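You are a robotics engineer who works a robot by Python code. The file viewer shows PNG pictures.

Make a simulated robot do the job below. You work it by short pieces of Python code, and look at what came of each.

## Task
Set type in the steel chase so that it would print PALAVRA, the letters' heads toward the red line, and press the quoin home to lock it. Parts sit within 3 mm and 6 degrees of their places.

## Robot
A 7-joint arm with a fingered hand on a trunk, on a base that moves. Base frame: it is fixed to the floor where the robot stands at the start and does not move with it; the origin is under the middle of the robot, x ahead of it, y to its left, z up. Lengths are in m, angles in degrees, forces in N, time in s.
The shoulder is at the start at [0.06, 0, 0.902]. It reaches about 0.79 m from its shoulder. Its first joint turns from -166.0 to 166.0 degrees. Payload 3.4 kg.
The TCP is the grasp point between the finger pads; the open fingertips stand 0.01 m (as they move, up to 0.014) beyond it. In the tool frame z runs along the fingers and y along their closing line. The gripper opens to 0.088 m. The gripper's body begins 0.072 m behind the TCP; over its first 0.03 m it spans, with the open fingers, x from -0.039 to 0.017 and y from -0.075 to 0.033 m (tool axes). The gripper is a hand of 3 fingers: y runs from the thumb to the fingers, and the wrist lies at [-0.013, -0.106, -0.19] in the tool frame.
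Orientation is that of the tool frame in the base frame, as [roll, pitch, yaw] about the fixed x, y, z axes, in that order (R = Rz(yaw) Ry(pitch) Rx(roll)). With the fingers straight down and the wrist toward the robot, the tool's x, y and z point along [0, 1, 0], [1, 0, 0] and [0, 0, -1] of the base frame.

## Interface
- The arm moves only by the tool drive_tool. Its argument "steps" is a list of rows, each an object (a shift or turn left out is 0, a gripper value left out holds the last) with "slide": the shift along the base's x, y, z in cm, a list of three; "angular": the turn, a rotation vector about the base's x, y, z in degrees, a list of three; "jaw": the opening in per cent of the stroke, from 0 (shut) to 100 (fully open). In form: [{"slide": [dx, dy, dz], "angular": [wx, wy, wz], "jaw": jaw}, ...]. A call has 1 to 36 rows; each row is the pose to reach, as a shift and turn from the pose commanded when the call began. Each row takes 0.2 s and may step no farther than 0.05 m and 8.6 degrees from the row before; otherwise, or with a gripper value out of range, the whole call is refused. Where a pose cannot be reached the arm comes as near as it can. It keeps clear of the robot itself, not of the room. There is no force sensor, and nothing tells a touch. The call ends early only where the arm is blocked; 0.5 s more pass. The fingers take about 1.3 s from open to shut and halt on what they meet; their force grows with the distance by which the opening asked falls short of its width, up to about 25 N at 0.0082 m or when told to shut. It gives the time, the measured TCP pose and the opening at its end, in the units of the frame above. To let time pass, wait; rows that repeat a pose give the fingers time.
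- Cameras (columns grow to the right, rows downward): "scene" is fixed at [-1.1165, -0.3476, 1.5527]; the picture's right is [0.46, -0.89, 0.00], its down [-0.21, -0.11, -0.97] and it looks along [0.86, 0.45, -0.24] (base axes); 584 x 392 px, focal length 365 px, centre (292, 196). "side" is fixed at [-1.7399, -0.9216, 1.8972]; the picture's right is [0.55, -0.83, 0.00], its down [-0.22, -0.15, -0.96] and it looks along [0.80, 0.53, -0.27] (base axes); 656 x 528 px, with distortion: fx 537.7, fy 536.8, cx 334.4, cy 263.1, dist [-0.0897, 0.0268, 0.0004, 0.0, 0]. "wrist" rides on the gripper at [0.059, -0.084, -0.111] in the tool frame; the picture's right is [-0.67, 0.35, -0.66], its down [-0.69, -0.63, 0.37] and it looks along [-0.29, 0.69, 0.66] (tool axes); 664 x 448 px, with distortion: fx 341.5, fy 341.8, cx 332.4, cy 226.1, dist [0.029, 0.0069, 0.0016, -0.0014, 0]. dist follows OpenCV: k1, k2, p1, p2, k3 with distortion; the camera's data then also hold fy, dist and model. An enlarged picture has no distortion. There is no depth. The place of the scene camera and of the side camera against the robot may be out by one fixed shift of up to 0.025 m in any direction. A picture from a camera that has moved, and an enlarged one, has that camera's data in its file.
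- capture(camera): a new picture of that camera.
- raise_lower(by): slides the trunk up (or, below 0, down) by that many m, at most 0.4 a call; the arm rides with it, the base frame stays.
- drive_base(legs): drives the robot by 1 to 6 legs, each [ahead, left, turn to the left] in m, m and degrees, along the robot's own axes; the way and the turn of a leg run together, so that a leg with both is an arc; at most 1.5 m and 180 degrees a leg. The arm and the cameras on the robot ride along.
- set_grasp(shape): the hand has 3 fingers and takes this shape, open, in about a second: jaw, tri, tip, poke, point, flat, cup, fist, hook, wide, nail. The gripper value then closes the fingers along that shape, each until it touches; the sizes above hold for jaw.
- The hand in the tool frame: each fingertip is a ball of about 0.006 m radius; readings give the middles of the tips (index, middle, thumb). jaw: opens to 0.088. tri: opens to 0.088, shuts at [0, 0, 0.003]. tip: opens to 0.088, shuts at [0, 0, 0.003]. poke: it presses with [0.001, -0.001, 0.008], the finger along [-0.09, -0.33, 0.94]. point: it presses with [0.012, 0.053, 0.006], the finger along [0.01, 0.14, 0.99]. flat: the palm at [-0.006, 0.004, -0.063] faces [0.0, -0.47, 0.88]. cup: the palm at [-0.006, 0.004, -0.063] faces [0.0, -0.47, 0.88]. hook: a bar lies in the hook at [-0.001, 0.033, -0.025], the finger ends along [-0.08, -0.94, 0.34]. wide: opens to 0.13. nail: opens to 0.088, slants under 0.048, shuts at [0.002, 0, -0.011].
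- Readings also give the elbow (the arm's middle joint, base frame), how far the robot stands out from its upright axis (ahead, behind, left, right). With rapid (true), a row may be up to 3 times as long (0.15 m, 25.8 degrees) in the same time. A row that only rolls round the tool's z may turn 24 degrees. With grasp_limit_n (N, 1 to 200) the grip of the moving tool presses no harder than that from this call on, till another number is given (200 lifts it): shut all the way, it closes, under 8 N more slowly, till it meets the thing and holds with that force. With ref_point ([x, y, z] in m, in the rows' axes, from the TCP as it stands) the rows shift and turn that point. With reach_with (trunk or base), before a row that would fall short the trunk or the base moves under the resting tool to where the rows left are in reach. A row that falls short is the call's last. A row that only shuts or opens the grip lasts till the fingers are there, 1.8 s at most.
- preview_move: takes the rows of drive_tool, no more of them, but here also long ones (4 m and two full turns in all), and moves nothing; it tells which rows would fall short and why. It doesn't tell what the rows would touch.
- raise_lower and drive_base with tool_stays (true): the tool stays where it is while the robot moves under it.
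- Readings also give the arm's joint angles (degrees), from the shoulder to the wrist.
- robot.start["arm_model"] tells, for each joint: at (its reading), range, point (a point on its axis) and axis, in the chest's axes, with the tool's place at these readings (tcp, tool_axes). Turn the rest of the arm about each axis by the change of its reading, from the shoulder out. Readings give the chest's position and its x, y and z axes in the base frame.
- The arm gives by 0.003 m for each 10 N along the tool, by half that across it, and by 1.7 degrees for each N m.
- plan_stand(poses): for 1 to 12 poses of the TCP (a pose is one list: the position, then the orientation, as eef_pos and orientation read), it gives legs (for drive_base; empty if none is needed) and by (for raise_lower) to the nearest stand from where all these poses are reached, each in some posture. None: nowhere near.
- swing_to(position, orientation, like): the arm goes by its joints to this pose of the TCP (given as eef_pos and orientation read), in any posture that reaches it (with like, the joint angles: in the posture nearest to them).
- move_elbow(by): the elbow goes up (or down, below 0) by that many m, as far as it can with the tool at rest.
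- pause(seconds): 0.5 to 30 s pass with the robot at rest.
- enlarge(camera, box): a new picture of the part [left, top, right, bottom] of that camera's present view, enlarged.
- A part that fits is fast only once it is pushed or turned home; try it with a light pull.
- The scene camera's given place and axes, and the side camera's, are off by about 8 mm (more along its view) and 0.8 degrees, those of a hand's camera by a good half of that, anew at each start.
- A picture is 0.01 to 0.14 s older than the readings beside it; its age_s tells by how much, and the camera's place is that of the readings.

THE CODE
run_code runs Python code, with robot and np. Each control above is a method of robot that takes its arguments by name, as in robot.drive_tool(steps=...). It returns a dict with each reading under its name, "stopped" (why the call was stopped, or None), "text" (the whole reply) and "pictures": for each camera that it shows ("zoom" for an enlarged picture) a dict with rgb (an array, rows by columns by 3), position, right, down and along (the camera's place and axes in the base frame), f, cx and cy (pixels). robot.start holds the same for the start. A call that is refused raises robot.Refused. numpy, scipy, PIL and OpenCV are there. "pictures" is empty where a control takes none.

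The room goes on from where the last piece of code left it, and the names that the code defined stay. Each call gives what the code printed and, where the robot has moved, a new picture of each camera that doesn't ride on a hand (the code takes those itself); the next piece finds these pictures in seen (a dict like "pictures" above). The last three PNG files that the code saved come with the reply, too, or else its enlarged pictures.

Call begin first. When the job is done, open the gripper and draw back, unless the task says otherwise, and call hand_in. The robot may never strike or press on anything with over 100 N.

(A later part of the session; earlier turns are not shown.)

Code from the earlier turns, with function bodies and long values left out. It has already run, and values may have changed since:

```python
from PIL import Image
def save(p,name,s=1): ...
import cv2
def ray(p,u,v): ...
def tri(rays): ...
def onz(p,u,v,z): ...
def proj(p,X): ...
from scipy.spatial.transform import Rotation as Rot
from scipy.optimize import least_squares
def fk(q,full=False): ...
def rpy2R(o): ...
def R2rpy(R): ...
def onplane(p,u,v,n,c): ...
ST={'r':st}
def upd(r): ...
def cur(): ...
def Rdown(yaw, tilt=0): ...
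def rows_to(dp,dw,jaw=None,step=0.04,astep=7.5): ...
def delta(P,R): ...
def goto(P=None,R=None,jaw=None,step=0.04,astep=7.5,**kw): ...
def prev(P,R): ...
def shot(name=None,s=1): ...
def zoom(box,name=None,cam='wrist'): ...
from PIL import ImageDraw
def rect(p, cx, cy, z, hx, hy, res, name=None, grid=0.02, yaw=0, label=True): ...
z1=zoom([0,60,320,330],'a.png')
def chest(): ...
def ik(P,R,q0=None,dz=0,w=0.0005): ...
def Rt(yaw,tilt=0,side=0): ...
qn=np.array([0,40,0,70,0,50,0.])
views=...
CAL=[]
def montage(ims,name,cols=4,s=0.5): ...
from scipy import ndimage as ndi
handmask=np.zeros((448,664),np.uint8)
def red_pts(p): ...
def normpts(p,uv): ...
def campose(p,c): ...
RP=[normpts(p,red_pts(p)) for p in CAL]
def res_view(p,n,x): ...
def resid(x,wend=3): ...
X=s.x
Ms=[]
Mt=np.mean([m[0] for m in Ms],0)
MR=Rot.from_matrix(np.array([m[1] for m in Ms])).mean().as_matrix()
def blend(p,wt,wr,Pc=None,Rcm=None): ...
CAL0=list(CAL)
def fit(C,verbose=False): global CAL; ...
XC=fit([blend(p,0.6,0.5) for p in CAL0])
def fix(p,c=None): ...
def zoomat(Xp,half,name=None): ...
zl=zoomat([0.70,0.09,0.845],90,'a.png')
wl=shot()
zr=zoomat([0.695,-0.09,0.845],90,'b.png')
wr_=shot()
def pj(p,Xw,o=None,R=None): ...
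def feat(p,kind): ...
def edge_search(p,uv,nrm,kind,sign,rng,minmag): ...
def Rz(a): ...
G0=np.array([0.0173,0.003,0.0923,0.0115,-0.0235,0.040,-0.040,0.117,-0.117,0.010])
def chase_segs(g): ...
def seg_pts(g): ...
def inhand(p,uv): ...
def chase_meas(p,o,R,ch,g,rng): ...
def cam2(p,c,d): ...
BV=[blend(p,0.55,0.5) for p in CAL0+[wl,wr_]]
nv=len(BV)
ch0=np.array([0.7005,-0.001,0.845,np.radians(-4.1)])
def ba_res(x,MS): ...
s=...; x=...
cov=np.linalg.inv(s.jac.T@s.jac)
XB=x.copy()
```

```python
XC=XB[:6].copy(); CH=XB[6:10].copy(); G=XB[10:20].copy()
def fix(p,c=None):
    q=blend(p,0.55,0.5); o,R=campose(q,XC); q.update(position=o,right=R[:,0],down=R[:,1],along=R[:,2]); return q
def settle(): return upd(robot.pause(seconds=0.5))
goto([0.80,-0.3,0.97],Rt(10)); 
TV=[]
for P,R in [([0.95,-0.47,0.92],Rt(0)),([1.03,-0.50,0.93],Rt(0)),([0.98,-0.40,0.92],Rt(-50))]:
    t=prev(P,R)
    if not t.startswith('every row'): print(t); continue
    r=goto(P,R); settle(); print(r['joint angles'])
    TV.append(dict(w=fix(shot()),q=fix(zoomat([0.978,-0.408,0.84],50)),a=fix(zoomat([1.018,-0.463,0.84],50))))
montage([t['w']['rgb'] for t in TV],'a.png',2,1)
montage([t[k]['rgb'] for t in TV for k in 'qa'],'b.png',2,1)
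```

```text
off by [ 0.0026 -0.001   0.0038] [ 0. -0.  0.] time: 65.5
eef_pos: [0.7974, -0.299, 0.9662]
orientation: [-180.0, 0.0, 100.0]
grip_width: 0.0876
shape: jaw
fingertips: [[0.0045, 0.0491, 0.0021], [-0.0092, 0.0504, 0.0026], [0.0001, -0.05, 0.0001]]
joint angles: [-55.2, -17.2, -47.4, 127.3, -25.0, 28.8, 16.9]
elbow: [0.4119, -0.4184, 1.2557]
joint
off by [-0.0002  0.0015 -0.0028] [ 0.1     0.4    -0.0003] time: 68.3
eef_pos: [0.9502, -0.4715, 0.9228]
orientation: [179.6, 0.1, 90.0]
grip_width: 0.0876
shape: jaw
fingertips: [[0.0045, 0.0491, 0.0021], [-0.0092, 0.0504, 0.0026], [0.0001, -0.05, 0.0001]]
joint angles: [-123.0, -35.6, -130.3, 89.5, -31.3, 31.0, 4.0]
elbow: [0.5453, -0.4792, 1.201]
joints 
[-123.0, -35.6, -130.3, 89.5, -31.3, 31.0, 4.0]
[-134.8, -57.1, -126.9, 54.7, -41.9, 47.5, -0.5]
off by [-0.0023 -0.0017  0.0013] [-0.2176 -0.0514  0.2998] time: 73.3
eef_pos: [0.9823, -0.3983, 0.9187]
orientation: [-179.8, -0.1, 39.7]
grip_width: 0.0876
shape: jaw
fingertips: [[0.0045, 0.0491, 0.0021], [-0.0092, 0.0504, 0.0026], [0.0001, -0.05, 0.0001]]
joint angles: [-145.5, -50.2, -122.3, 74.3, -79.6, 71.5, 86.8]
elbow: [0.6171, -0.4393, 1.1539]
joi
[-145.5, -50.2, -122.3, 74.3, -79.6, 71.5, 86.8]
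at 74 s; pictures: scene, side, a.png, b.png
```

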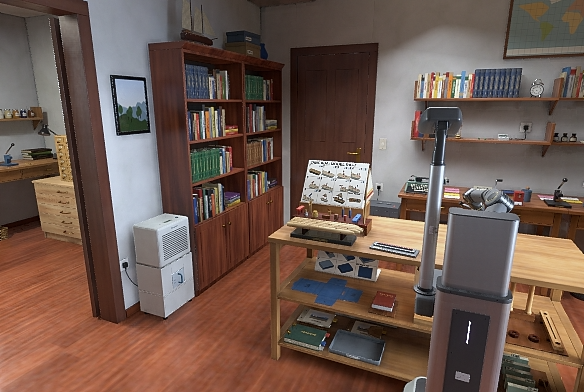

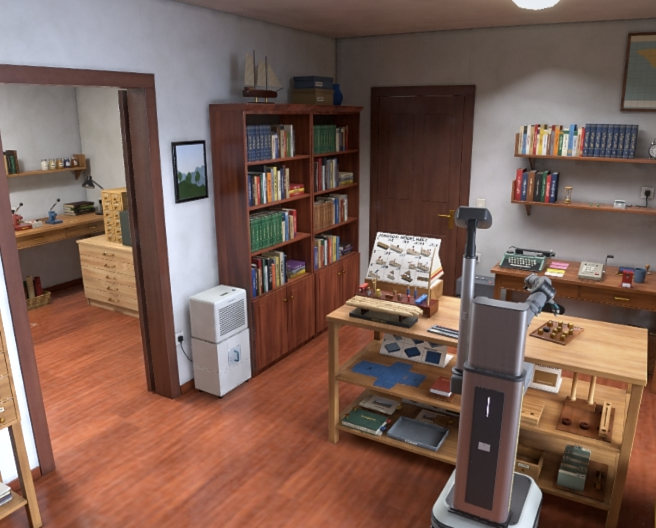

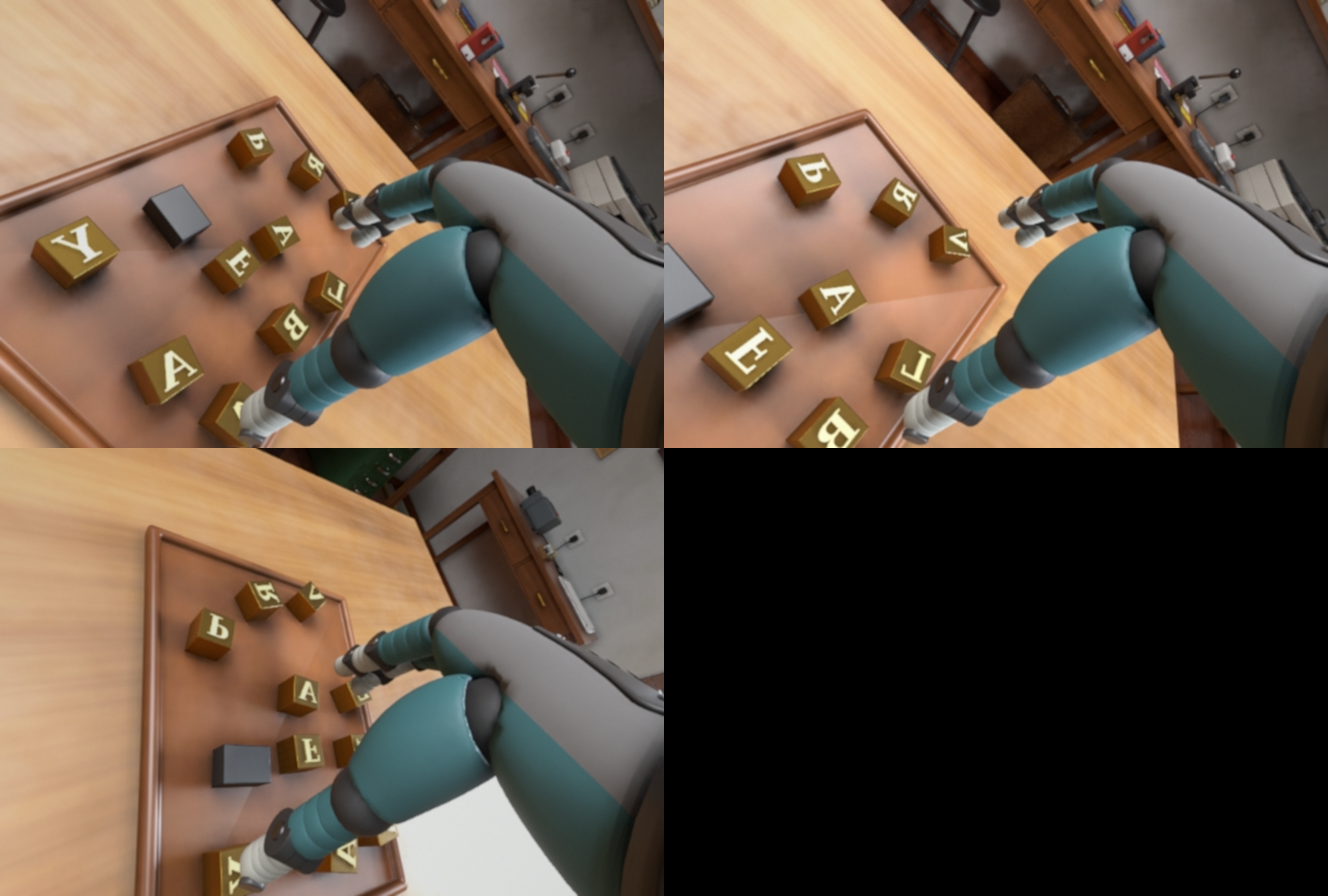

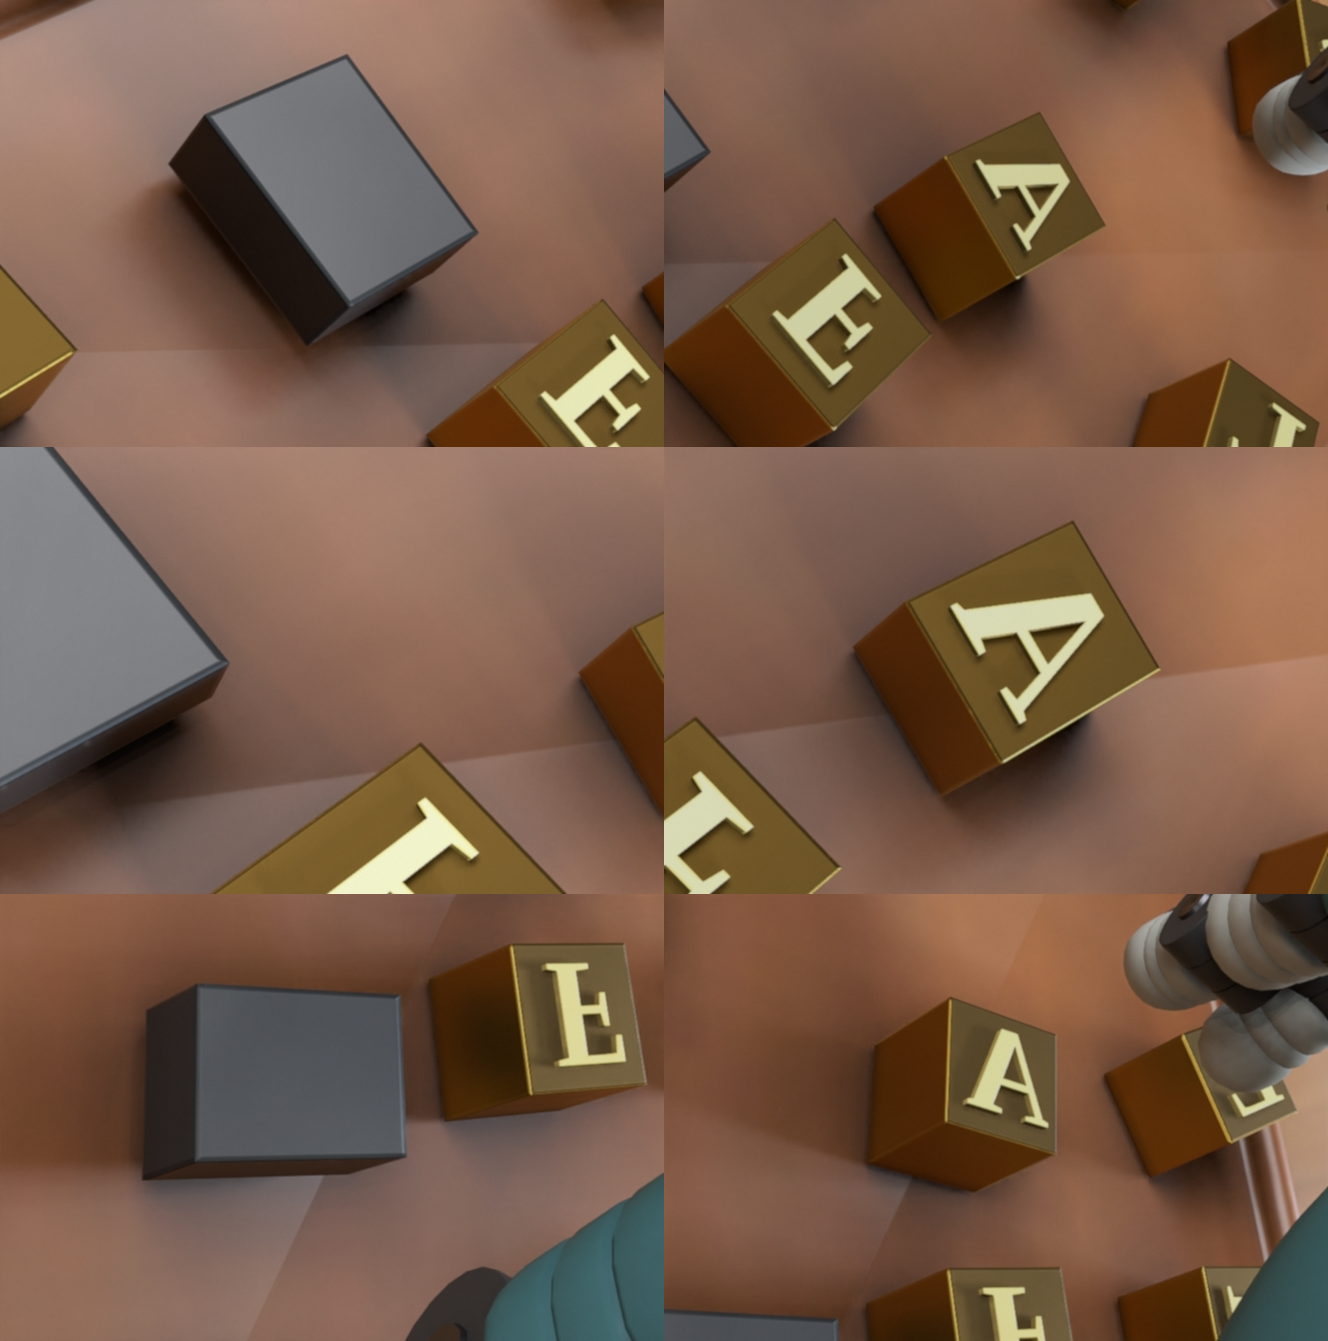

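```python
def box_edges(b):
    # b: centre of top face xyz, yaw, size along head, size across, height, (optional) tilt rotvec x,y
    R=Rz(b[3]) if len(b)<9 else Rot.from_rotvec([b[7],b[8],0]).as_matrix()@Rz(b[3])
    a,w,h=b[4]/2,b[5]/2,b[6]
    C=np.array([[a,w,0],[a,-w,0],[-a,-w,0],[-a,w,0],[a,w,-h],[a,-w,-h],[-a,-w,-h],[-a,w,-h]])@R.T+b[:3]
    FN=np.array([[0,0,1],[1,0,0],[0,-1,0],[-1,0,0],[0,1,0],[0,0,-1]])@R.T
    E=[(0,1,0,1),(1,2,0,2),(2,3,0,3),(3,0,0,4),(0,4,1,4),(1,5,1,2),(2,6,2,3),(3,7,3,4),(4,5,1,5),(5,6,2,5),(6,7,3,5),(7,4,4,5)]
    return C,FN,E
TS=np.linspace(0.12,0.88,14)
def box_pts(b):
    C,FN,E=box_edges(b)
    return np.vstack([C[i]*(1-TS[:,None])+C[j]*TS[:,None] for i,j,_,_ in E])
def col_search(p,uv,nrm,rng,minmag):
    if '_fc' not in p: p['_fc']=[ndi.gaussian_filter(p['rgb'][...,k].astype(float),0.7) for k in range(3)]
    ts=np.arange(-rng,rng+0.01,0.25); G=0
    for F in p['_fc']:
        S=ndi.map_coordinates(F,[uv[:,1,None]+nrm[:,1,None]*ts,uv[:,0,None]+nrm[:,0,None]*ts],order=1,mode='nearest')
        G=G+(ndi.gaussian_filter1d(S,3.0,axis=1,order=1,mode='nearest')*4)**2
    G=np.sqrt(G); Gw=np.minimum(G,25+0.1*G)*np.exp(-0.5*(ts/(rng*1.0))**2)
    pk=np.zeros_like(G,bool);pk[:,1:-1]=(G[:,1:-1]>=G[:,2:])&(G[:,1:-1]>=G[:,:-2])
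    i=np.clip((Gw*pk).argmax(1),1,len(ts)-2);k=np.arange(len(i))
    a,b,c=G[k,i-1],G[k,i],G[k,i+1]; den=a-2*b+c
    off=np.where(den<0,0.5*(a-c)/np.where(den<0,den,-1),0)
    return uv+nrm*(ts[i]+0.25*np.clip(off,-1,1))[:,None],(b>minmag)&pk[k,i]
def box_meas(p,b,rng_mm,edges=None,usemask=True):
    C,FN,E=box_edges(b); o=np.array(p['position']); W=box_pts(b); uv=pj(p,W); n=np.zeros_like(uv); ok=np.zeros(len(W),bool); m=len(TS)
    for e,(i,j,f1,f2) in enumerate(E):
        v=o-(C[i]+C[j])/2; v/=np.linalg.norm(v); c1,c2=FN[f1]@v,FN[f2]@v
        t=uv[e*m+m-1]-uv[e*m]; L=np.linalg.norm(t); t/=L; n[e*m:e*m+m]=[t[1],-t[0]]
        vis=max(c1,c2)>0.15 and not(0<min(c1,c2)<0.12)
        if edges is not None and e not in edges: vis=False
        ok[e*m:e*m+m]=vis
    h,w=p['rgb'].shape[:2]
    ok&=(uv[:,0]>3)&(uv[:,0]<w-3)&(uv[:,1]>3)&(uv[:,1]<h-3)
    if usemask: ok&=~inhand(p,uv)
    sc=p['f']/((b[:3]-o)@p['along'])/1000
    M,k=col_search(p,uv,n,max(1.5,rng_mm*sc),2.5)
    return M,n,ok&k,sc
def box_fit(pics,b0,sig,rngs=(2.0,1.0,0.5),shift=0.0,edges=None,usemask=True,prior=None):
    b0=np.array(b0,float); b=b0.copy(); sig=np.array(sig,float); fr=sig>0; d=np.zeros((len(pics),3)); bp=b0 if prior is None else np.array(prior,float)
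    for rng in rngs:
        ps=[dict(p,position=p['position']+di) for p,di in zip(pics,d)]
        MS=[box_meas(p,b,rng,edges,usemask) for p in ps]
        for p,q in zip(pics,ps): p['_fc']=q['_fc']
        def f(x):
            bb=b.copy();bb[fr]=x[:fr.sum()];W=box_pts(bb);out=[(bb[fr]-bp[fr])/sig[fr]]
            dd=x[fr.sum():].reshape(-1,3) if shift else d
            for p,(M,n,ok,sc),di in zip(pics,MS,dd):
                e=((pj(p,W[ok]-di)-M[ok])*n[ok]).sum(1)/sc/(0.25*rng)
                out.append(np.sign(e)*np.sqrt(np.log1p(e*e)))
            if shift: out.append(dd.ravel()/shift)
            return np.concatenate(out)
        s=least_squares(f,np.r_[b[fr],d.ravel()] if shift else b[fr],x_scale=1e-3)
        b[fr]=s.x[:fr.sum()]
        if shift: d=s.x[fr.sum():].reshape(-1,3)
    W=box_pts(b); e=np.concatenate([((pj(p,W[ok]-di)-M[ok])*n[ok]).sum(1)/sc for p,(M,n,ok,sc),di in zip(pics,MS,d)])
    return b,dict(n=len(e),mad=round(float(np.median(np.abs(e))),3),d=d,MS=MS)
def draw_box(p,b,im=None,col=(0,255,0),d=0):
    im=p['rgb'].copy() if im is None else im
    C,FN,E=box_edges(b);uv=pj(p,C-d);o=p['position']
    for i,j,f1,f2 in E:
        v=o-C[i]
        if FN[f1]@v>0 or FN[f2]@v>0: cv2.line(im,tuple((uv[i]*16).astype(int).tolist()),tuple((uv[j]*16).astype(int).tolist()),col,1,cv2.LINE_AA,4)
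    return im
def fb(b): return 'xyz %.4f %.4f %.4f yaw %.2f size %.2f %.2f %.2f'%(*b[:3],np.degrees(b[3]),*(b[4:7]*1000))+(' tilt %.2f %.2f'%tuple(np.degrees(b[7:9])) if len(b)>7 else '')
# first guess from hand-picked corners
cA=[[(1040,113),(1105,224),(1018,279),(947,157)],[(1073,521),(1160,670),(1003,763),(908,602)],[(950,998),(1055,1034),(1056,1153),(947,1121)]]
TA=np.array([tri([ray(TV[v]['a'],cA[v][k][0]-664,cA[v][k][1]-447*v) for v in range(3)])[0] for k in range(4)]);print(TA)
cQ=[[(347,55),(478,232),(349,307),(205,116)],[(197,984),(400,995),(406,1157),(196,1161)]]
TQ=np.array([tri([ray(TV[v]['q'],cQ[i][k][0],cQ[i][k][1]-447*v) for i,v in enumerate((0,2))])[0] for k in range(4)]);print(TQ)
def init_from(T,h):
    u=(T[0]+T[1]-T[2]-T[3])/2; v=(T[0]+T[3]-T[1]-T[2])/2
    return np.r_[T.mean(0),np.arctan2(u[1],u[0]),np.linalg.norm(u),np.linalg.norm(v),h]
bA,iA=box_fit([t['a'] for t in TV],init_from(TA,0.022),[.01,.01,.01,1,.01,.01,.01],(3,2,1,.5),shift=0.0005);print(fb(bA),iA['n'],iA['mad'],iA['d']*1000)
bQ,iQ=box_fit([t['q'] for t in TV],init_from(TQ,0.02),[.01,.01,.01,1,.01,.01,.01],(3,2,1,.5),shift=0.0005);print(fb(bQ),iQ['n'],iQ['mad'],iQ['d']*1000)
montage([draw_box(t[k],b,d=i['d'][j]) for j,t in enumerate(TV) for k,b,i in (('q',bQ,iQ),('a',bA,iA))],'b.png',2,1)
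```

```text
[[ 1.0384 -0.4574  0.8492]
 [ 1.0304 -0.4775  0.8494]
 [ 1.0102 -0.4698  0.8492]
 [ 1.0181 -0.4495  0.8493]]
[[ 1.0003 -0.3944  0.8453]
 [ 0.9927 -0.4233  0.8457]
 [ 0.9715 -0.4179  0.8455]
 [ 0.979  -0.389   0.8453]]
xyz 1.0243 -0.4634 0.8491 yaw -21.14 size 22.24 21.97 23.29 322 0.043 [[ 0.0801  0.1271  0.0008]
 [-0.0501 -0.1563 -0.0463]
 [-0.0288  0.0269  0.0476]]
xyz 0.9859 -0.4060 0.8458 yaw -14.35 size 21.50 29.91 19.80 187 0.044 [[-0.0376  0.1317 -0.113 ]
 [-0.2494 -0.0354 -0.0615]
 [ 0.2892 -0.0979  0.1738]]
at 74 s; pictures: b.png
```

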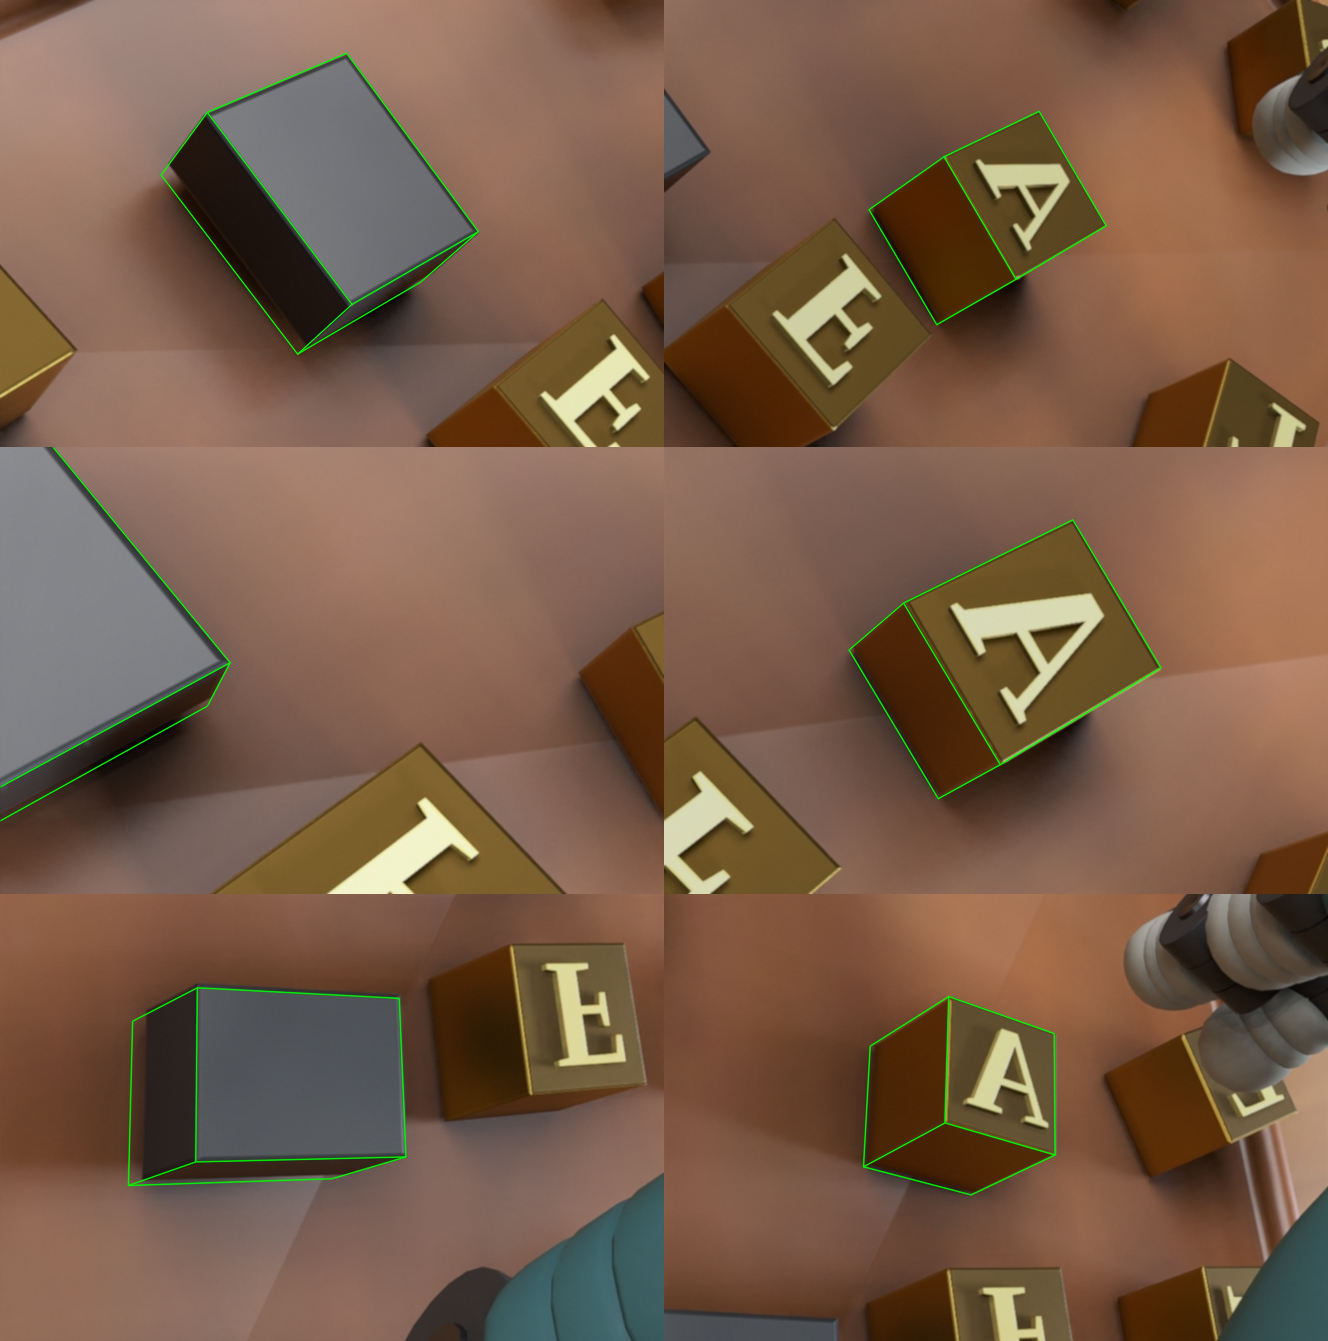

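```python
def loc_chase(p,rngs=(6,3,2),st=0.0006,sr=0.0012,verbose=False):
    # refine the camera's pose against the chase model; p is already fix()ed
    o0=np.array(p['position']);R0_=np.stack([p['right'],p['down'],p['along']],1);d=np.zeros(6)
    P,N,I=seg_pts(G);W=P@Rz(CH[3]).T+CH[:3]
    k=p['f']/341.5
    for rng in rngs:
        M,n,ok,_=chase_meas(p,o0+d[:3],Rot.from_rotvec(d[3:]).as_matrix()@R0_,CH,G,rng*k**0.7)
        def f(d):
            e=((pj(p,W[ok],o0+d[:3],Rot.from_rotvec(d[3:]).as_matrix()@R0_)-M[ok])*n[ok]).sum(1)/0.4/k**0.7
            return np.r_[np.sign(e)*np.sqrt(np.log1p(e*e)),d[:3]/st,d[3:]/sr]
        s=least_squares(f,d,x_scale=1e-3);d=s.x
    R=Rot.from_rotvec(d[3:]).as_matrix()@R0_
    q=dict(p);q.update(position=o0+d[:3],right=R[:,0],down=R[:,1],along=R[:,2],d=d,nok=np.bincount(I[ok],minlength=10))
    if verbose: print('cam shift',(d[:3]*1000).round(2),np.degrees(d[3:]).round(2),q['nok'],'mad px',np.median(np.abs(s.fun[:-6])).round(2))
    return q
def same_cam(z,w):
    q=dict(z);q.update({k:w[k] for k in('position','right','down','along')});return q
def c2w(a,b,z=0): return CH[:3]+Rz(CH[3])@np.array([a,b,z])
def w2c(X): return (np.asarray(X)-CH[:3])@Rz(CH[3])
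ims=[]
for z,w_,b in ((zl,wl,0.093),(zr,wr_,-0.093)):
    wq=loc_chase(fix(w_),verbose=True); zq=same_cam(z,wq); c=c2w(0,b)
    im=rect(zq,c[0],c[1],CH[2],0.025,0.016,0.00005,yaw=np.degrees(CH[3]))
    I=Image.fromarray(im);d=ImageDraw.Draw(I)
    for k in range(-24,25):
        i=(25-k)*20;d.line([(0,i),(14 if k%5==0 else 7,i)],fill=(255,255,0))
        if k%5==0:d.text((16,i-5),str(k),fill=(255,255,0))
    for k in range(-15,16):
        j=(16-k)*20;d.line([(j,0),(j,14 if k%5==0 else 7)],fill=(255,255,0))
        if k%5==0:d.text((j-8,16),str(int(round(b*1000+k))),fill=(255,255,0))
    ims.append(np.array(I))
montage(ims,'a.png',2,1)
for v,pts,b,key in ((2,[(875,1048,3),(868,1161,2),(975,1191,1)],bA,'a'),):
    pass
for key,b,v,(u_,v_),k in (('a',bA,2,(868-664,1161-894),3),('a',bA,0,(941-664,321),2),('a',bA,0,(874-664,211),3),('q',bQ,2,(143,1179-894),3),('q',bQ,0,(169,163),3),('q',bQ,0,(308,345),2)):
    C,_,_=box_edges(b);o,d=ray(TV[v][key],u_,v_)
    x_,e=tri([(o,d),(C[k],np.array([0,0,1.]))]);print(key,(C[k][2]-x_[2])*1000,e[0]*1000)
```

```text
cam shift [ 0.45  0.12 -0.07] [-0.05 -0.03  0.06] [18 19  6  6 19 17 18 15 16  8] mad px 0.28
cam shift [-0.22  0.06  0.33] [ 0.   -0.06  0.02] [29 28  0  6 29 27 28 25  0 16] mad px 0.24
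a 21.45983613352098 0.20538800066104798
a 21.790076917459935 0.034376203280199406
a 22.455067457243572 0.4488887075754763
q 15.505923355586981 0.09435289831187071
q 15.8440268796054 0.06105421411432073
q 15.702444138006143 0.12587527506670132
at 74 s; pictures: a.png
```

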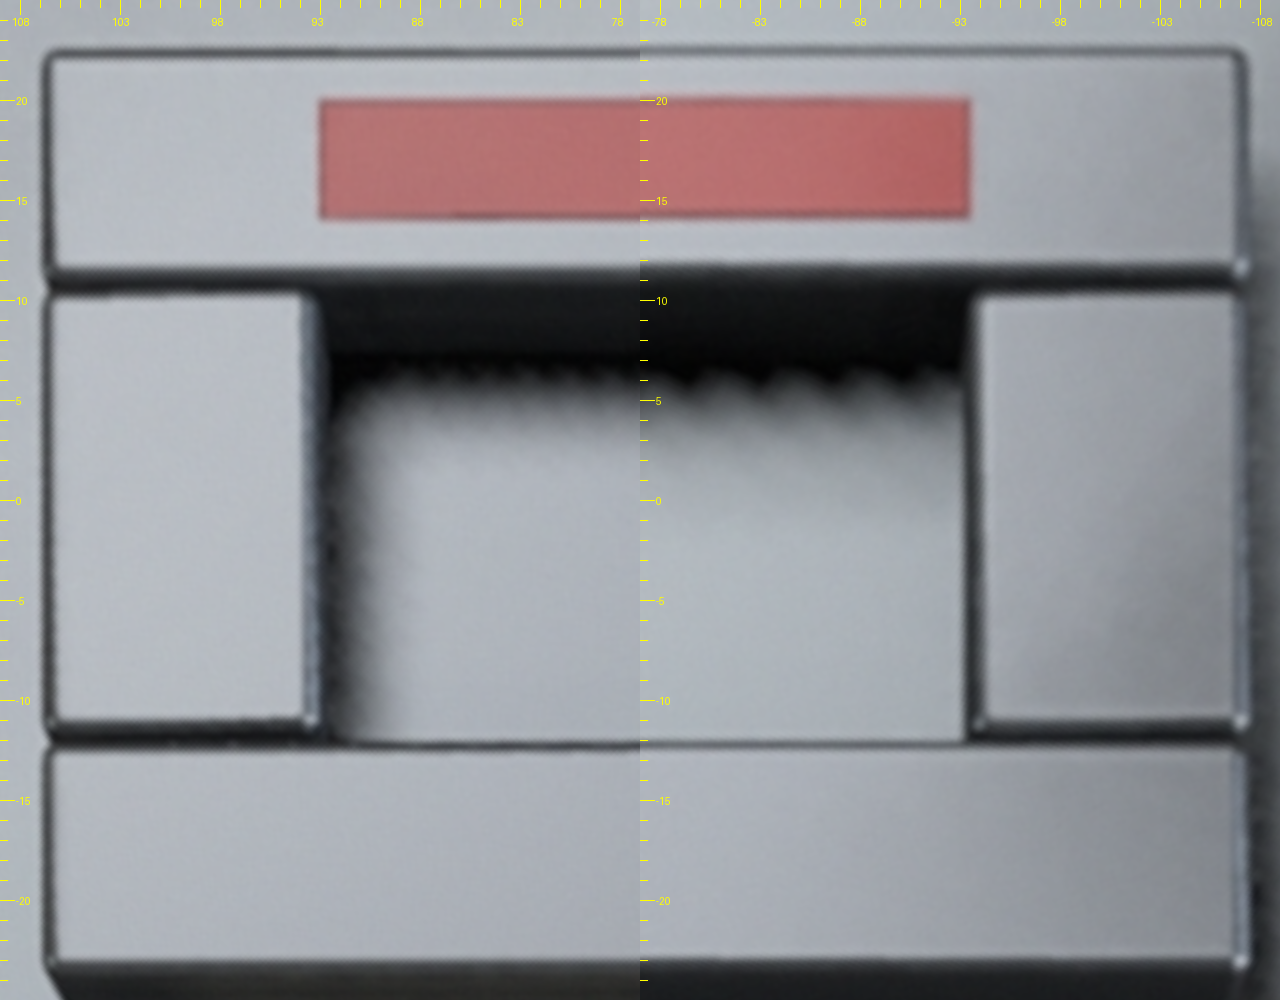

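```python
goto([0.93,-0.35,1.0],Rt(-20))
r=upd(robot.raise_lower(by=0.07)); print(r['eef_pos'],r['chest position'])
def neutral(P,R,q0=None):
    q,e1,e2,el=ik(P,R,qn if q0 is None else q0); 
    r=upd(robot.swing_to(position=[float(v) for v in P],orientation=[float(v) for v in R2rpy(R)],like=[float(x) for x in q])); print('swing',q,e1,e2,'->',r['joint angles'],r['elbow']); return r
neutral([0.90,-0.22,1.0],Rt(0))
goto([0.86,-0.2,0.92],Rt(0))
def grip(j,n=1,**kw): return upd(robot.drive_tool(steps=[{'jaw':float(j)}]*n,**kw))
ims=[]
for j in (70,50,40,33,25,15,0):
    r=grip(j); print(j,r['grip_width'],r['fingertips'],r['eef_pos'])
    if j in(40,25): ims.append(shot()['rgb'])
grip(45)
montage(ims,'a.png',2,1)
```

```text
[0.9296, -0.3498, 1.0704] [0.3614, -0.3603, 1.0716]
swing [-21.3  16.2  -7.6 103.3 -20.3  26.6  34. ] 0.0 0.0 -> [-23.0, 16.4, -9.6, 103.2, -19.3, 26.5, 33.0] [0.5186, -0.3136, 1.312]
off by [-0.0033  0.0015  0.0024] [-0.2    -0.0003 -0.2   ] time: 81.5
eef_pos: [0.8633, -0.2015, 0.9176]
orientation: [180.0, -0.2, 90.2]
grip_width: 0.0876
shape: jaw
fingertips: [[0.0045, 0.0491, 0.0021], [-0.0092, 0.0504, 0.0026], [0.0001, -0.05, 0.0001]]
joint angles: [-37.7, 21.3, -20.7, 115.0, -32.7, 12.6, 54.4]
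elbow: [0.5218, -0.2854, 1.3011]
joints
70 0.0613 [[0.0048, 0.037, 0.0036], [-0.0095, 0.0366, 0.0033], [0.0005, -0.0377, 0.0029]] [0.8631, -0.2014, 0.9178]
50 0.0433 [[0.0046, 0.0271, 0.0032], [-0.0087, 0.0281, 0.003], [-0.0008, -0.0278, 0.0023]] [0.8631, -0.2014, 0.9178]
40 0.0327 [[0.0043, 0.0226, 0.0033], [-0.0096, 0.0238, 0.0047], [-0.0003, -0.0238, 0.0026]] [0.8631, -0.2014, 0.9178]
33 0.0289 [[0.0043, 0.0206, 0.0028], [-0.0089, 0.0206, 0.003], [0.0006, -0.0191, 0.0025]] [0.8631, -0.2014, 0.9178]
25 0.0211 [[0.0049, 0.0154, 0.0032], [-0.0094, 0.0159, 0.0032], [0.0003, -0.0168, 0.0019]] [0.8631, -0.2014, 0.9178]
15 0.0115 [[0.0052, 0.0118, 0.0036], [-0.0093, 0.0125, 0.003], [0.0003, -0.0119, 0.0018]] [0.8631, -0.2014, 0.9178]
0 0.0 [[0.0049, -0.0034, 0.0013], [-0.0113, 0.0017, 0.0033], [-0.0023, 0.0037, -0.0006]] [0.8631, -0.2014, 0.9178]
at 91 s; pictures: scene, side, a.png
```

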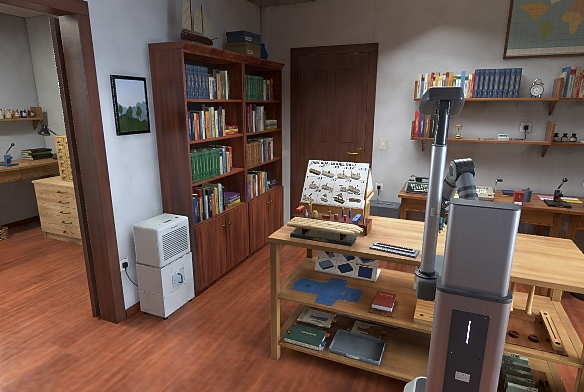

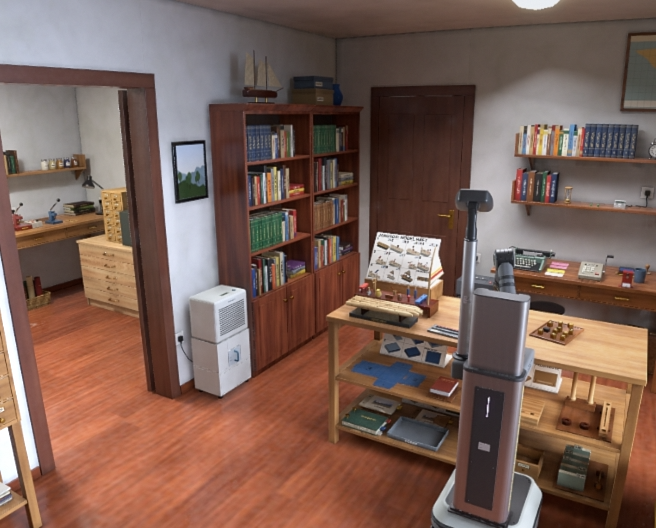

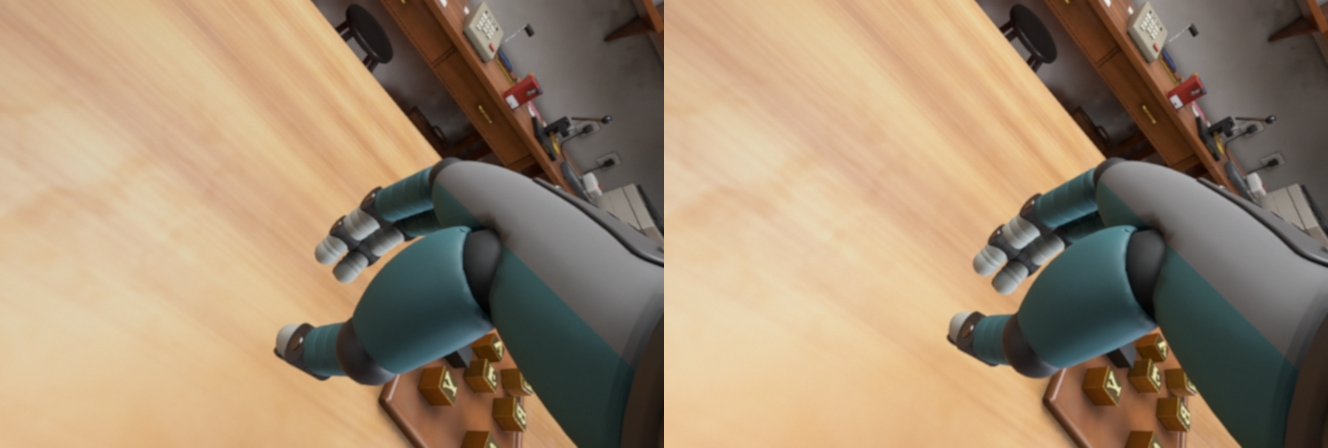

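```python
mask_open=handmask.copy()
mask_cl=np.zeros((448,664),np.uint8)
cv2.fillPoly(mask_cl,[np.array([(303,255),(340,212),(375,182),(430,152),(520,158),(664,225),(664,448),(545,448),(492,338),(440,362),(385,390),(350,386),(305,384),(270,352),(272,318),(295,305),(330,312),(345,298),(322,285)],np.int32)],1)
handmask=mask_cl
HD=np.degrees(CH[3])
def mv(dp=(0,0,0),dw=(0,0,0),n=1,jaw=None,**kw):
    dp=np.array(dp,float);dw=np.array(dw,float)
    rows=[dict(slide=[float(v) for v in dp*100*i/n],angular=[float(v) for v in dw*i/n],**({} if jaw is None else {'jaw':float(jaw)})) for i in range(1,n+1)]
    return upd(robot.drive_tool(steps=rows,**kw))
CT=-(MR@np.eye(3)).T@Mt
MRc=MR@Rot.from_rotvec(XC[3:6]).as_matrix(); Mtc=Mt+MR@XC[:3]
def tcp_from(q):
    Rc=np.stack([q['right'],q['down'],q['along']],1); R=Rc@MRc.T; return q['position']-R@Mtc,R
grip(30)
P=c2w(0,-0.06,0.035); print(prev(P,Rt(HD)))
r=goto(P+[0,0,0.02],Rt(HD)); r=goto(P,Rt(HD)); print(r['joint angles'])
def rep(tag):
    q=loc_chase(fix(shot())); p,R=tcp_from(q); print(tag,'vis',(w2c(p)*1000).round(2),Rot.from_matrix(R@Rt(HD).T).as_rotvec(degrees=True).round(2),'read',(w2c(cur()[0])*1000).round(1),ST['r']['time']); return q
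q=rep('start'); settle(); q=rep('settled')
for d in [(0.3,0,0)]*4+[(-0.3,0,0)]*4+[(0,0,-3)]*2+[(0,1,0),(0,-1,0),(0,-1,0)]:
    mv(Rz(CH[3])@np.array(d)/1000); q=rep(str(d))
print(q['nok']); save(q,'a.png',1.5)
```

```text
every row is in reach
fingertips at the last pose, as now bent (base frame): [[0.713, -0.055, 0.877], [0.713, -0.069, 0.877], [0.673, -0.057, 0.877]]
[-84.3, 24.9, -30.5, 122.8, -49.3, 28.0, 108.6]
start vis [ -0.92 -61.02  33.15] [-0.03  0.04 -0.05] read [ -1.  -60.6  34.3] 95.5
settled vis [ -1.04 -60.81  32.89] [-0.03  0.03 -0.04] read [ -1.1 -60.3  34. ] 96.0
(0.3, 0, 0) vis [ -1.5  -60.14  33.31] [ 0.02  0.02 -0.02] read [ -0.9 -60.   33.3] 96.5
(0.3, 0, 0) vis [ -1.66 -59.9   33.43] [ 0.03  0.04 -0.01] read [ -1.  -59.8  33.4] 96.8
(0.3, 0, 0) vis [ -1.64 -59.96  33.42] [ 0.03  0.03 -0.02] read [ -1.  -59.8  33.4] 97.1
(0.3, 0, 0) vis [ -1.4  -60.54  33.92] [-0.01  0.01 -0.05] read [ -1.1 -61.3  34.1] 97.7
(-0.3, 0, 0) vis [ -1.07 -59.44  34.49] [-0.04  0.02 -0.04] read [ -1.4 -59.5  34.5] 98.3
(-0.3, 0, 0) vis [ -1.06 -59.27  34.48] [-0.02  0.01 -0.05] read [ -1.4 -59.4  34.6] 98.6
(-0.3, 0, 0) vis [ -2.62 -58.82  33.56] [-0.05  0.02 -0.06] read [ -2.5 -58.5  33.3] 99.3
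(-0.3, 0, 0) vis [ -2.22 -58.83  33.19] [-0.04  0.02 -0.06] read [ -2.1 -58.5  33. ] 99.6
(0, 0, -3) vis [ -2.31 -58.8   30.84] [-0.06  0.02 -0.05] read [ -2.8 -58.2  30.2] 100.2
(0, 0, -3) vis [ -1.92 -58.34  27.32] [-0.04  0.05 -0.09] read [ -1.6 -58.1  27.8] 101.0
(0, 1, 0) vis [ -1.98 -58.46  27.17] [-0.03  0.05 -0.07] read [ -1.7 -58.2  27.6] 101.3
(0, -1, 0) vis [ -1.97 -58.49  27.2 ] [-0.03  0.05 -0.06] read [ -1.7 -58.2  27.7] 101.6
(0, -1, 0) vis [ -2.21 -59.51  27.74] [ 0.01  0.02 -0.04] read [ -1.9 -60.1  27.6] 102.2
[29 28  6  0 28 21 22 17  0  6]
at 102 s; pictures: scene, side, a.png
```

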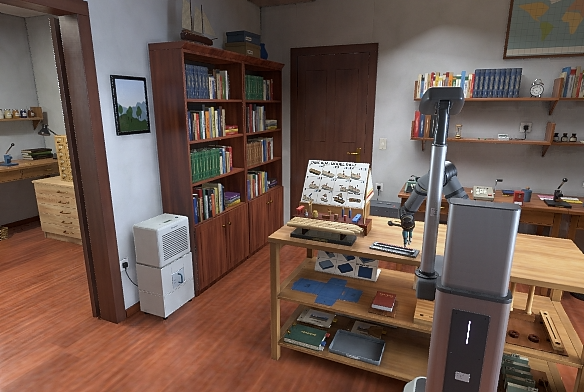

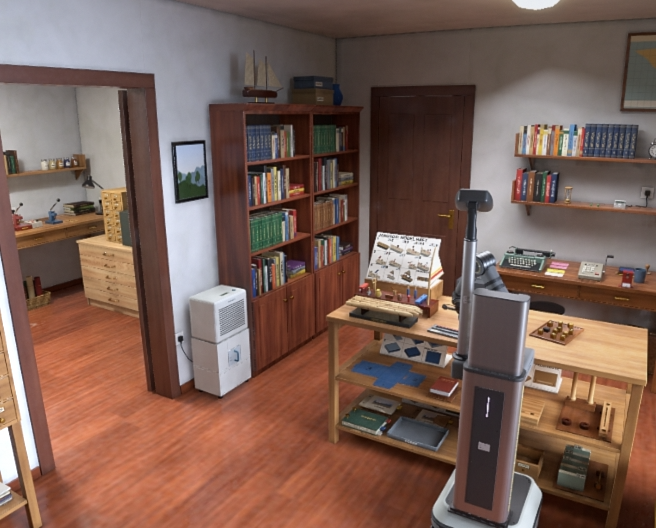

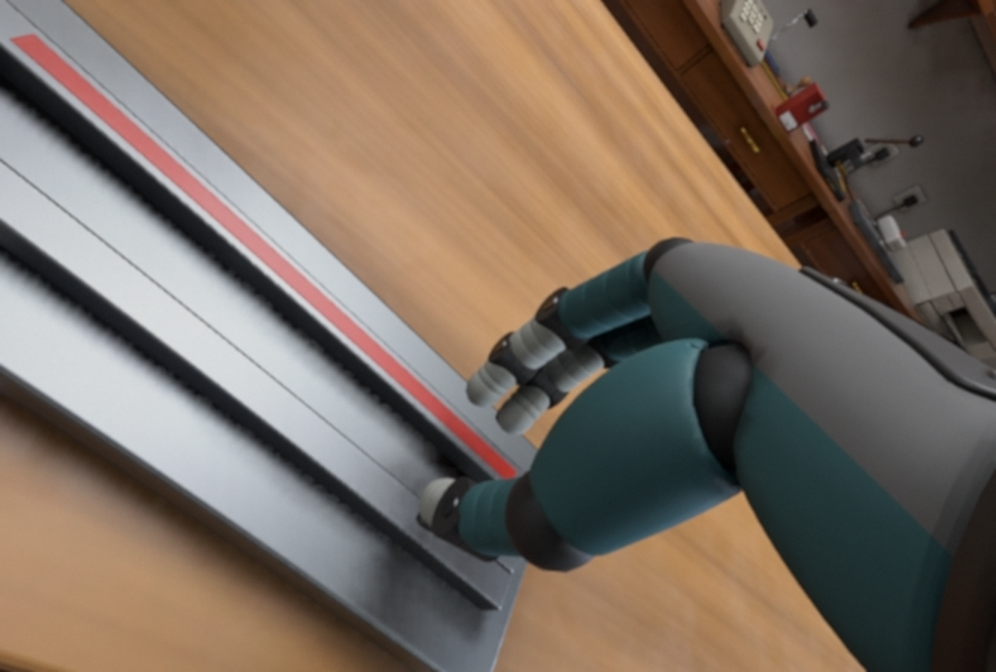

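```python
mv([0,0,0.06],n=2)
handmask=mask_open
for t in TV: t['w']['mask']=mask_open
SG=dict(P=(1.066,-0.405,155),R=(1.098,-0.450,102),V=(1.103,-0.501,-50),A1=(1.018,-0.463,-21),L=(1.015,-0.520,8),A2=(0.912,-0.456,60),A3=(0.914,-0.500,88),E=(0.979,-0.45,172),B=(0.970,-0.503,85),Y=(0.931,-0.388,80))
z1f=fix(z1); 
SB={}
ims=[t['w']['rgb'].copy() for t in TV]+[z1f['rgb'].copy()]
for k,(x_,y_,h) in SG.items():
    u,v=pj(z1,np.array([[x_,y_,0.85]]))[0]; X0=onz(z1f,u,v,0.8492)
    b,i=box_fit([z1f],[*X0,np.radians(h),.022,.022,.022],[.004,.004,0,.2,0,0,0],(2.5,1.5,1),edges=range(8))
    b,i=box_fit([t['w'] for t in TV],b,[.004,.004,0,.2,0,0,0],(3,2,1.5,1),edges=range(8))
    SB[k]=b;print(k,fb(b),i['n'],i['mad'])
    for j,p in enumerate([t['w'] for t in TV]+[z1f]): draw_box(p,b,ims[j])
montage(ims,'a.png',2,1)
# bench height from the wood grain
FV=[fix(p) for p in CAL0]
for (i,j,c) in [(0,6,(0.80,0.02)),(1,4,(0.80,0.02)),(2,11,(0.78,-0.03)),(0,2,(0.78,-0.03))]:
    sc=[]
    zs=np.arange(0.81,0.832,0.0005)
    for z in zs:
        a,b=[rect(FV[k],c[0],c[1],z,0.025,0.04,0.0005).astype(float).mean(2) for k in (i,j)]
        a,b=[ndi.gaussian_filter(v,1.5)-ndi.gaussian_filter(v,10) for v in (a,b)]
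        sc.append(np.corrcoef(a.ravel(),b.ravel())[0,1])
    print(i,j,zs[np.argmax(sc)],max(sc))
```

```text
P xyz 1.0730 -0.4055 0.8492 yaw 158.75 size 22.00 22.00 22.00 294 0.14
R xyz 1.1032 -0.4511 0.8492 yaw 102.47 size 22.00 22.00 22.00 280 0.317
V xyz 1.1086 -0.5017 0.8492 yaw -52.87 size 22.00 22.00 22.00 183 0.288
A1 xyz 1.0245 -0.4629 0.8492 yaw -19.59 size 22.00 22.00 22.00 266 0.157
L xyz 1.0190 -0.5210 0.8492 yaw 8.55 size 22.00 22.00 22.00 158 0.221
A2 xyz 0.9167 -0.4554 0.8492 yaw 65.69 size 22.00 22.00 22.00 64 0.083
A3 xyz 0.9172 -0.5004 0.8492 yaw 87.44 size 22.00 22.00 22.00 52 0.191
E xyz 0.9834 -0.4503 0.8492 yaw 170.87 size 22.00 22.00 22.00 168 0.193
B xyz 0.9736 -0.5034 0.8492 yaw 79.35 size 22.00 22.00 22.00 146 0.163
Y xyz 0.9357 -0.3872 0.8492 yaw 80.73 size 22.00 22.00 22.00 96 0.126
Traceback (most recent call last):
  File "code26", line 15, in <module>
    montage(ims,'a.png',2,1)
    ~~~~~~~^^^^^^^^^^^^^^^^^
  File "code15", line 14, in montage
    Image.fromarray(np.vstack([np.hstack(ims[i:i+cols]) for i in range(0,len(ims),cols)])).save(name)
                               ~~~~~~~~~^^^^^^^^^^^^^^^
ValueError: all the input array dimensions except for the concatenation axis must match exactly, but along dimension 0, the array at index 0 has size 448 and the array at index 1 has size 447
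at 103 s; pictures: scene, side
```

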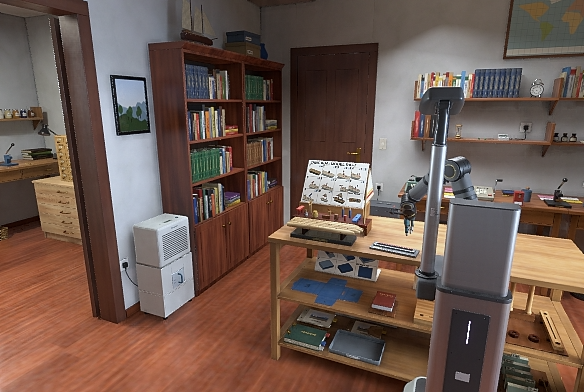

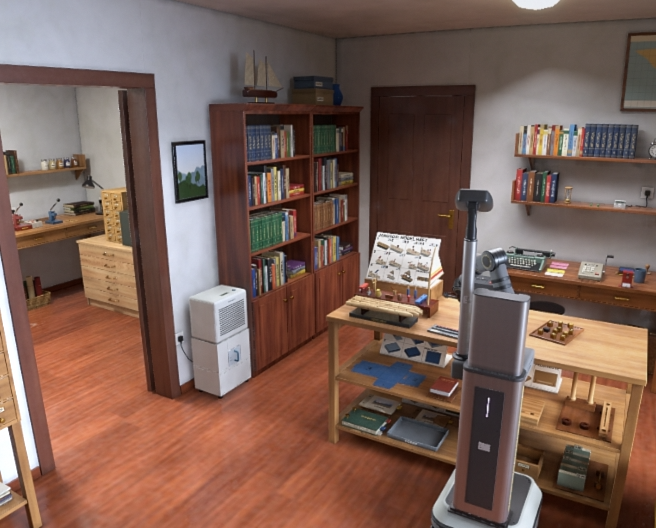

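```python
def montage(ims,name,cols=4,s=0.5):
    h,w=ims[0].shape[:2]
    ims=[np.array(Image.fromarray(i).resize((int(w*s),int(h*s)),Image.LANCZOS)) for i in ims]
    while len(ims)%cols: ims.append(np.zeros_like(ims[0]))
    Image.fromarray(np.vstack([np.hstack(ims[i:i+cols]) for i in range(0,len(ims),cols)])).save(name)
montage(ims,'a.png',2,1)
FV=[fix(p) for p in CAL0]
for (i,j,c) in [(0,6,(0.80,0.02)),(1,4,(0.80,0.02)),(2,11,(0.78,-0.03)),(0,2,(0.78,-0.03))]:
    sc=[]
    zs=np.arange(0.81,0.832,0.0005)
    for z in zs:
        a,b=[rect(FV[k],c[0],c[1],z,0.025,0.04,0.0005).astype(float).mean(2) for k in (i,j)]
        a,b=[ndi.gaussian_filter(v,1.5)-ndi.gaussian_filter(v,10) for v in (a,b)]
        sc.append(np.corrcoef(a.ravel(),b.ravel())[0,1])
    print(i,j,zs[np.argmax(sc)],max(sc))
for h in (-110,-90,-45,0,45,90,110): print(h,ik([0.85,-0.22,0.84],Rt(h),qn))
```

```text
0 6 0.8209999999999988 0.7767008944251862
1 4 0.8149999999999995 0.9397330128851784
2 11 0.8224999999999987 0.8855736110196909
0 2 0.8264999999999982 0.9376629414476979
-110 (array([-42.4,  62.8, -31.8,  66.7,   2. ,  82.2, 132.7]), np.float64(0.0), np.float64(0.0), array([ 0.603, -0.193,  1.164]))
-90 (array([-50.2,  57.8, -35.8,  79.4,  -2.7,  67.7, 119.4]), np.float64(0.0), np.float64(0.0), array([ 0.575, -0.179,  1.186]))
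-45 (array([-69.6,  53.6, -52.8, 105.3,   6.6,  29.8,  76.9]), np.float64(0.0), np.float64(0.0), array([ 0.51 , -0.152,  1.209]))
0 (array([  13.3,   34.9,   33.3,  119.6, -108.1,   27.2,  113.7]), np.float64(0.0), np.float64(0.0), array([ 0.594, -0.367,  1.268]))
45 (array([ 33.8,  42.4,  43.5, 114.3, -18.7,   5. , -28.6]), np.float64(0.0), np.float64(0.0), array([ 0.6  , -0.434,  1.247]))
90 (array([ 36.4,  58. ,  49.8,  92.7,  -5. ,  41.7, -86.6]), np.float64(0.0), np.float64(0.0), array([ 0.631, -0.46 ,  1.19 ]))
110 (array([  27.7,   60.7,   43.8,   80.5,   -1.9,   58.6, -103.8]), np.float64(0.0), np.float64(0.0), array([ 0.649, -0.432,  1.177]))
at 103 s; pictures: a.png
```

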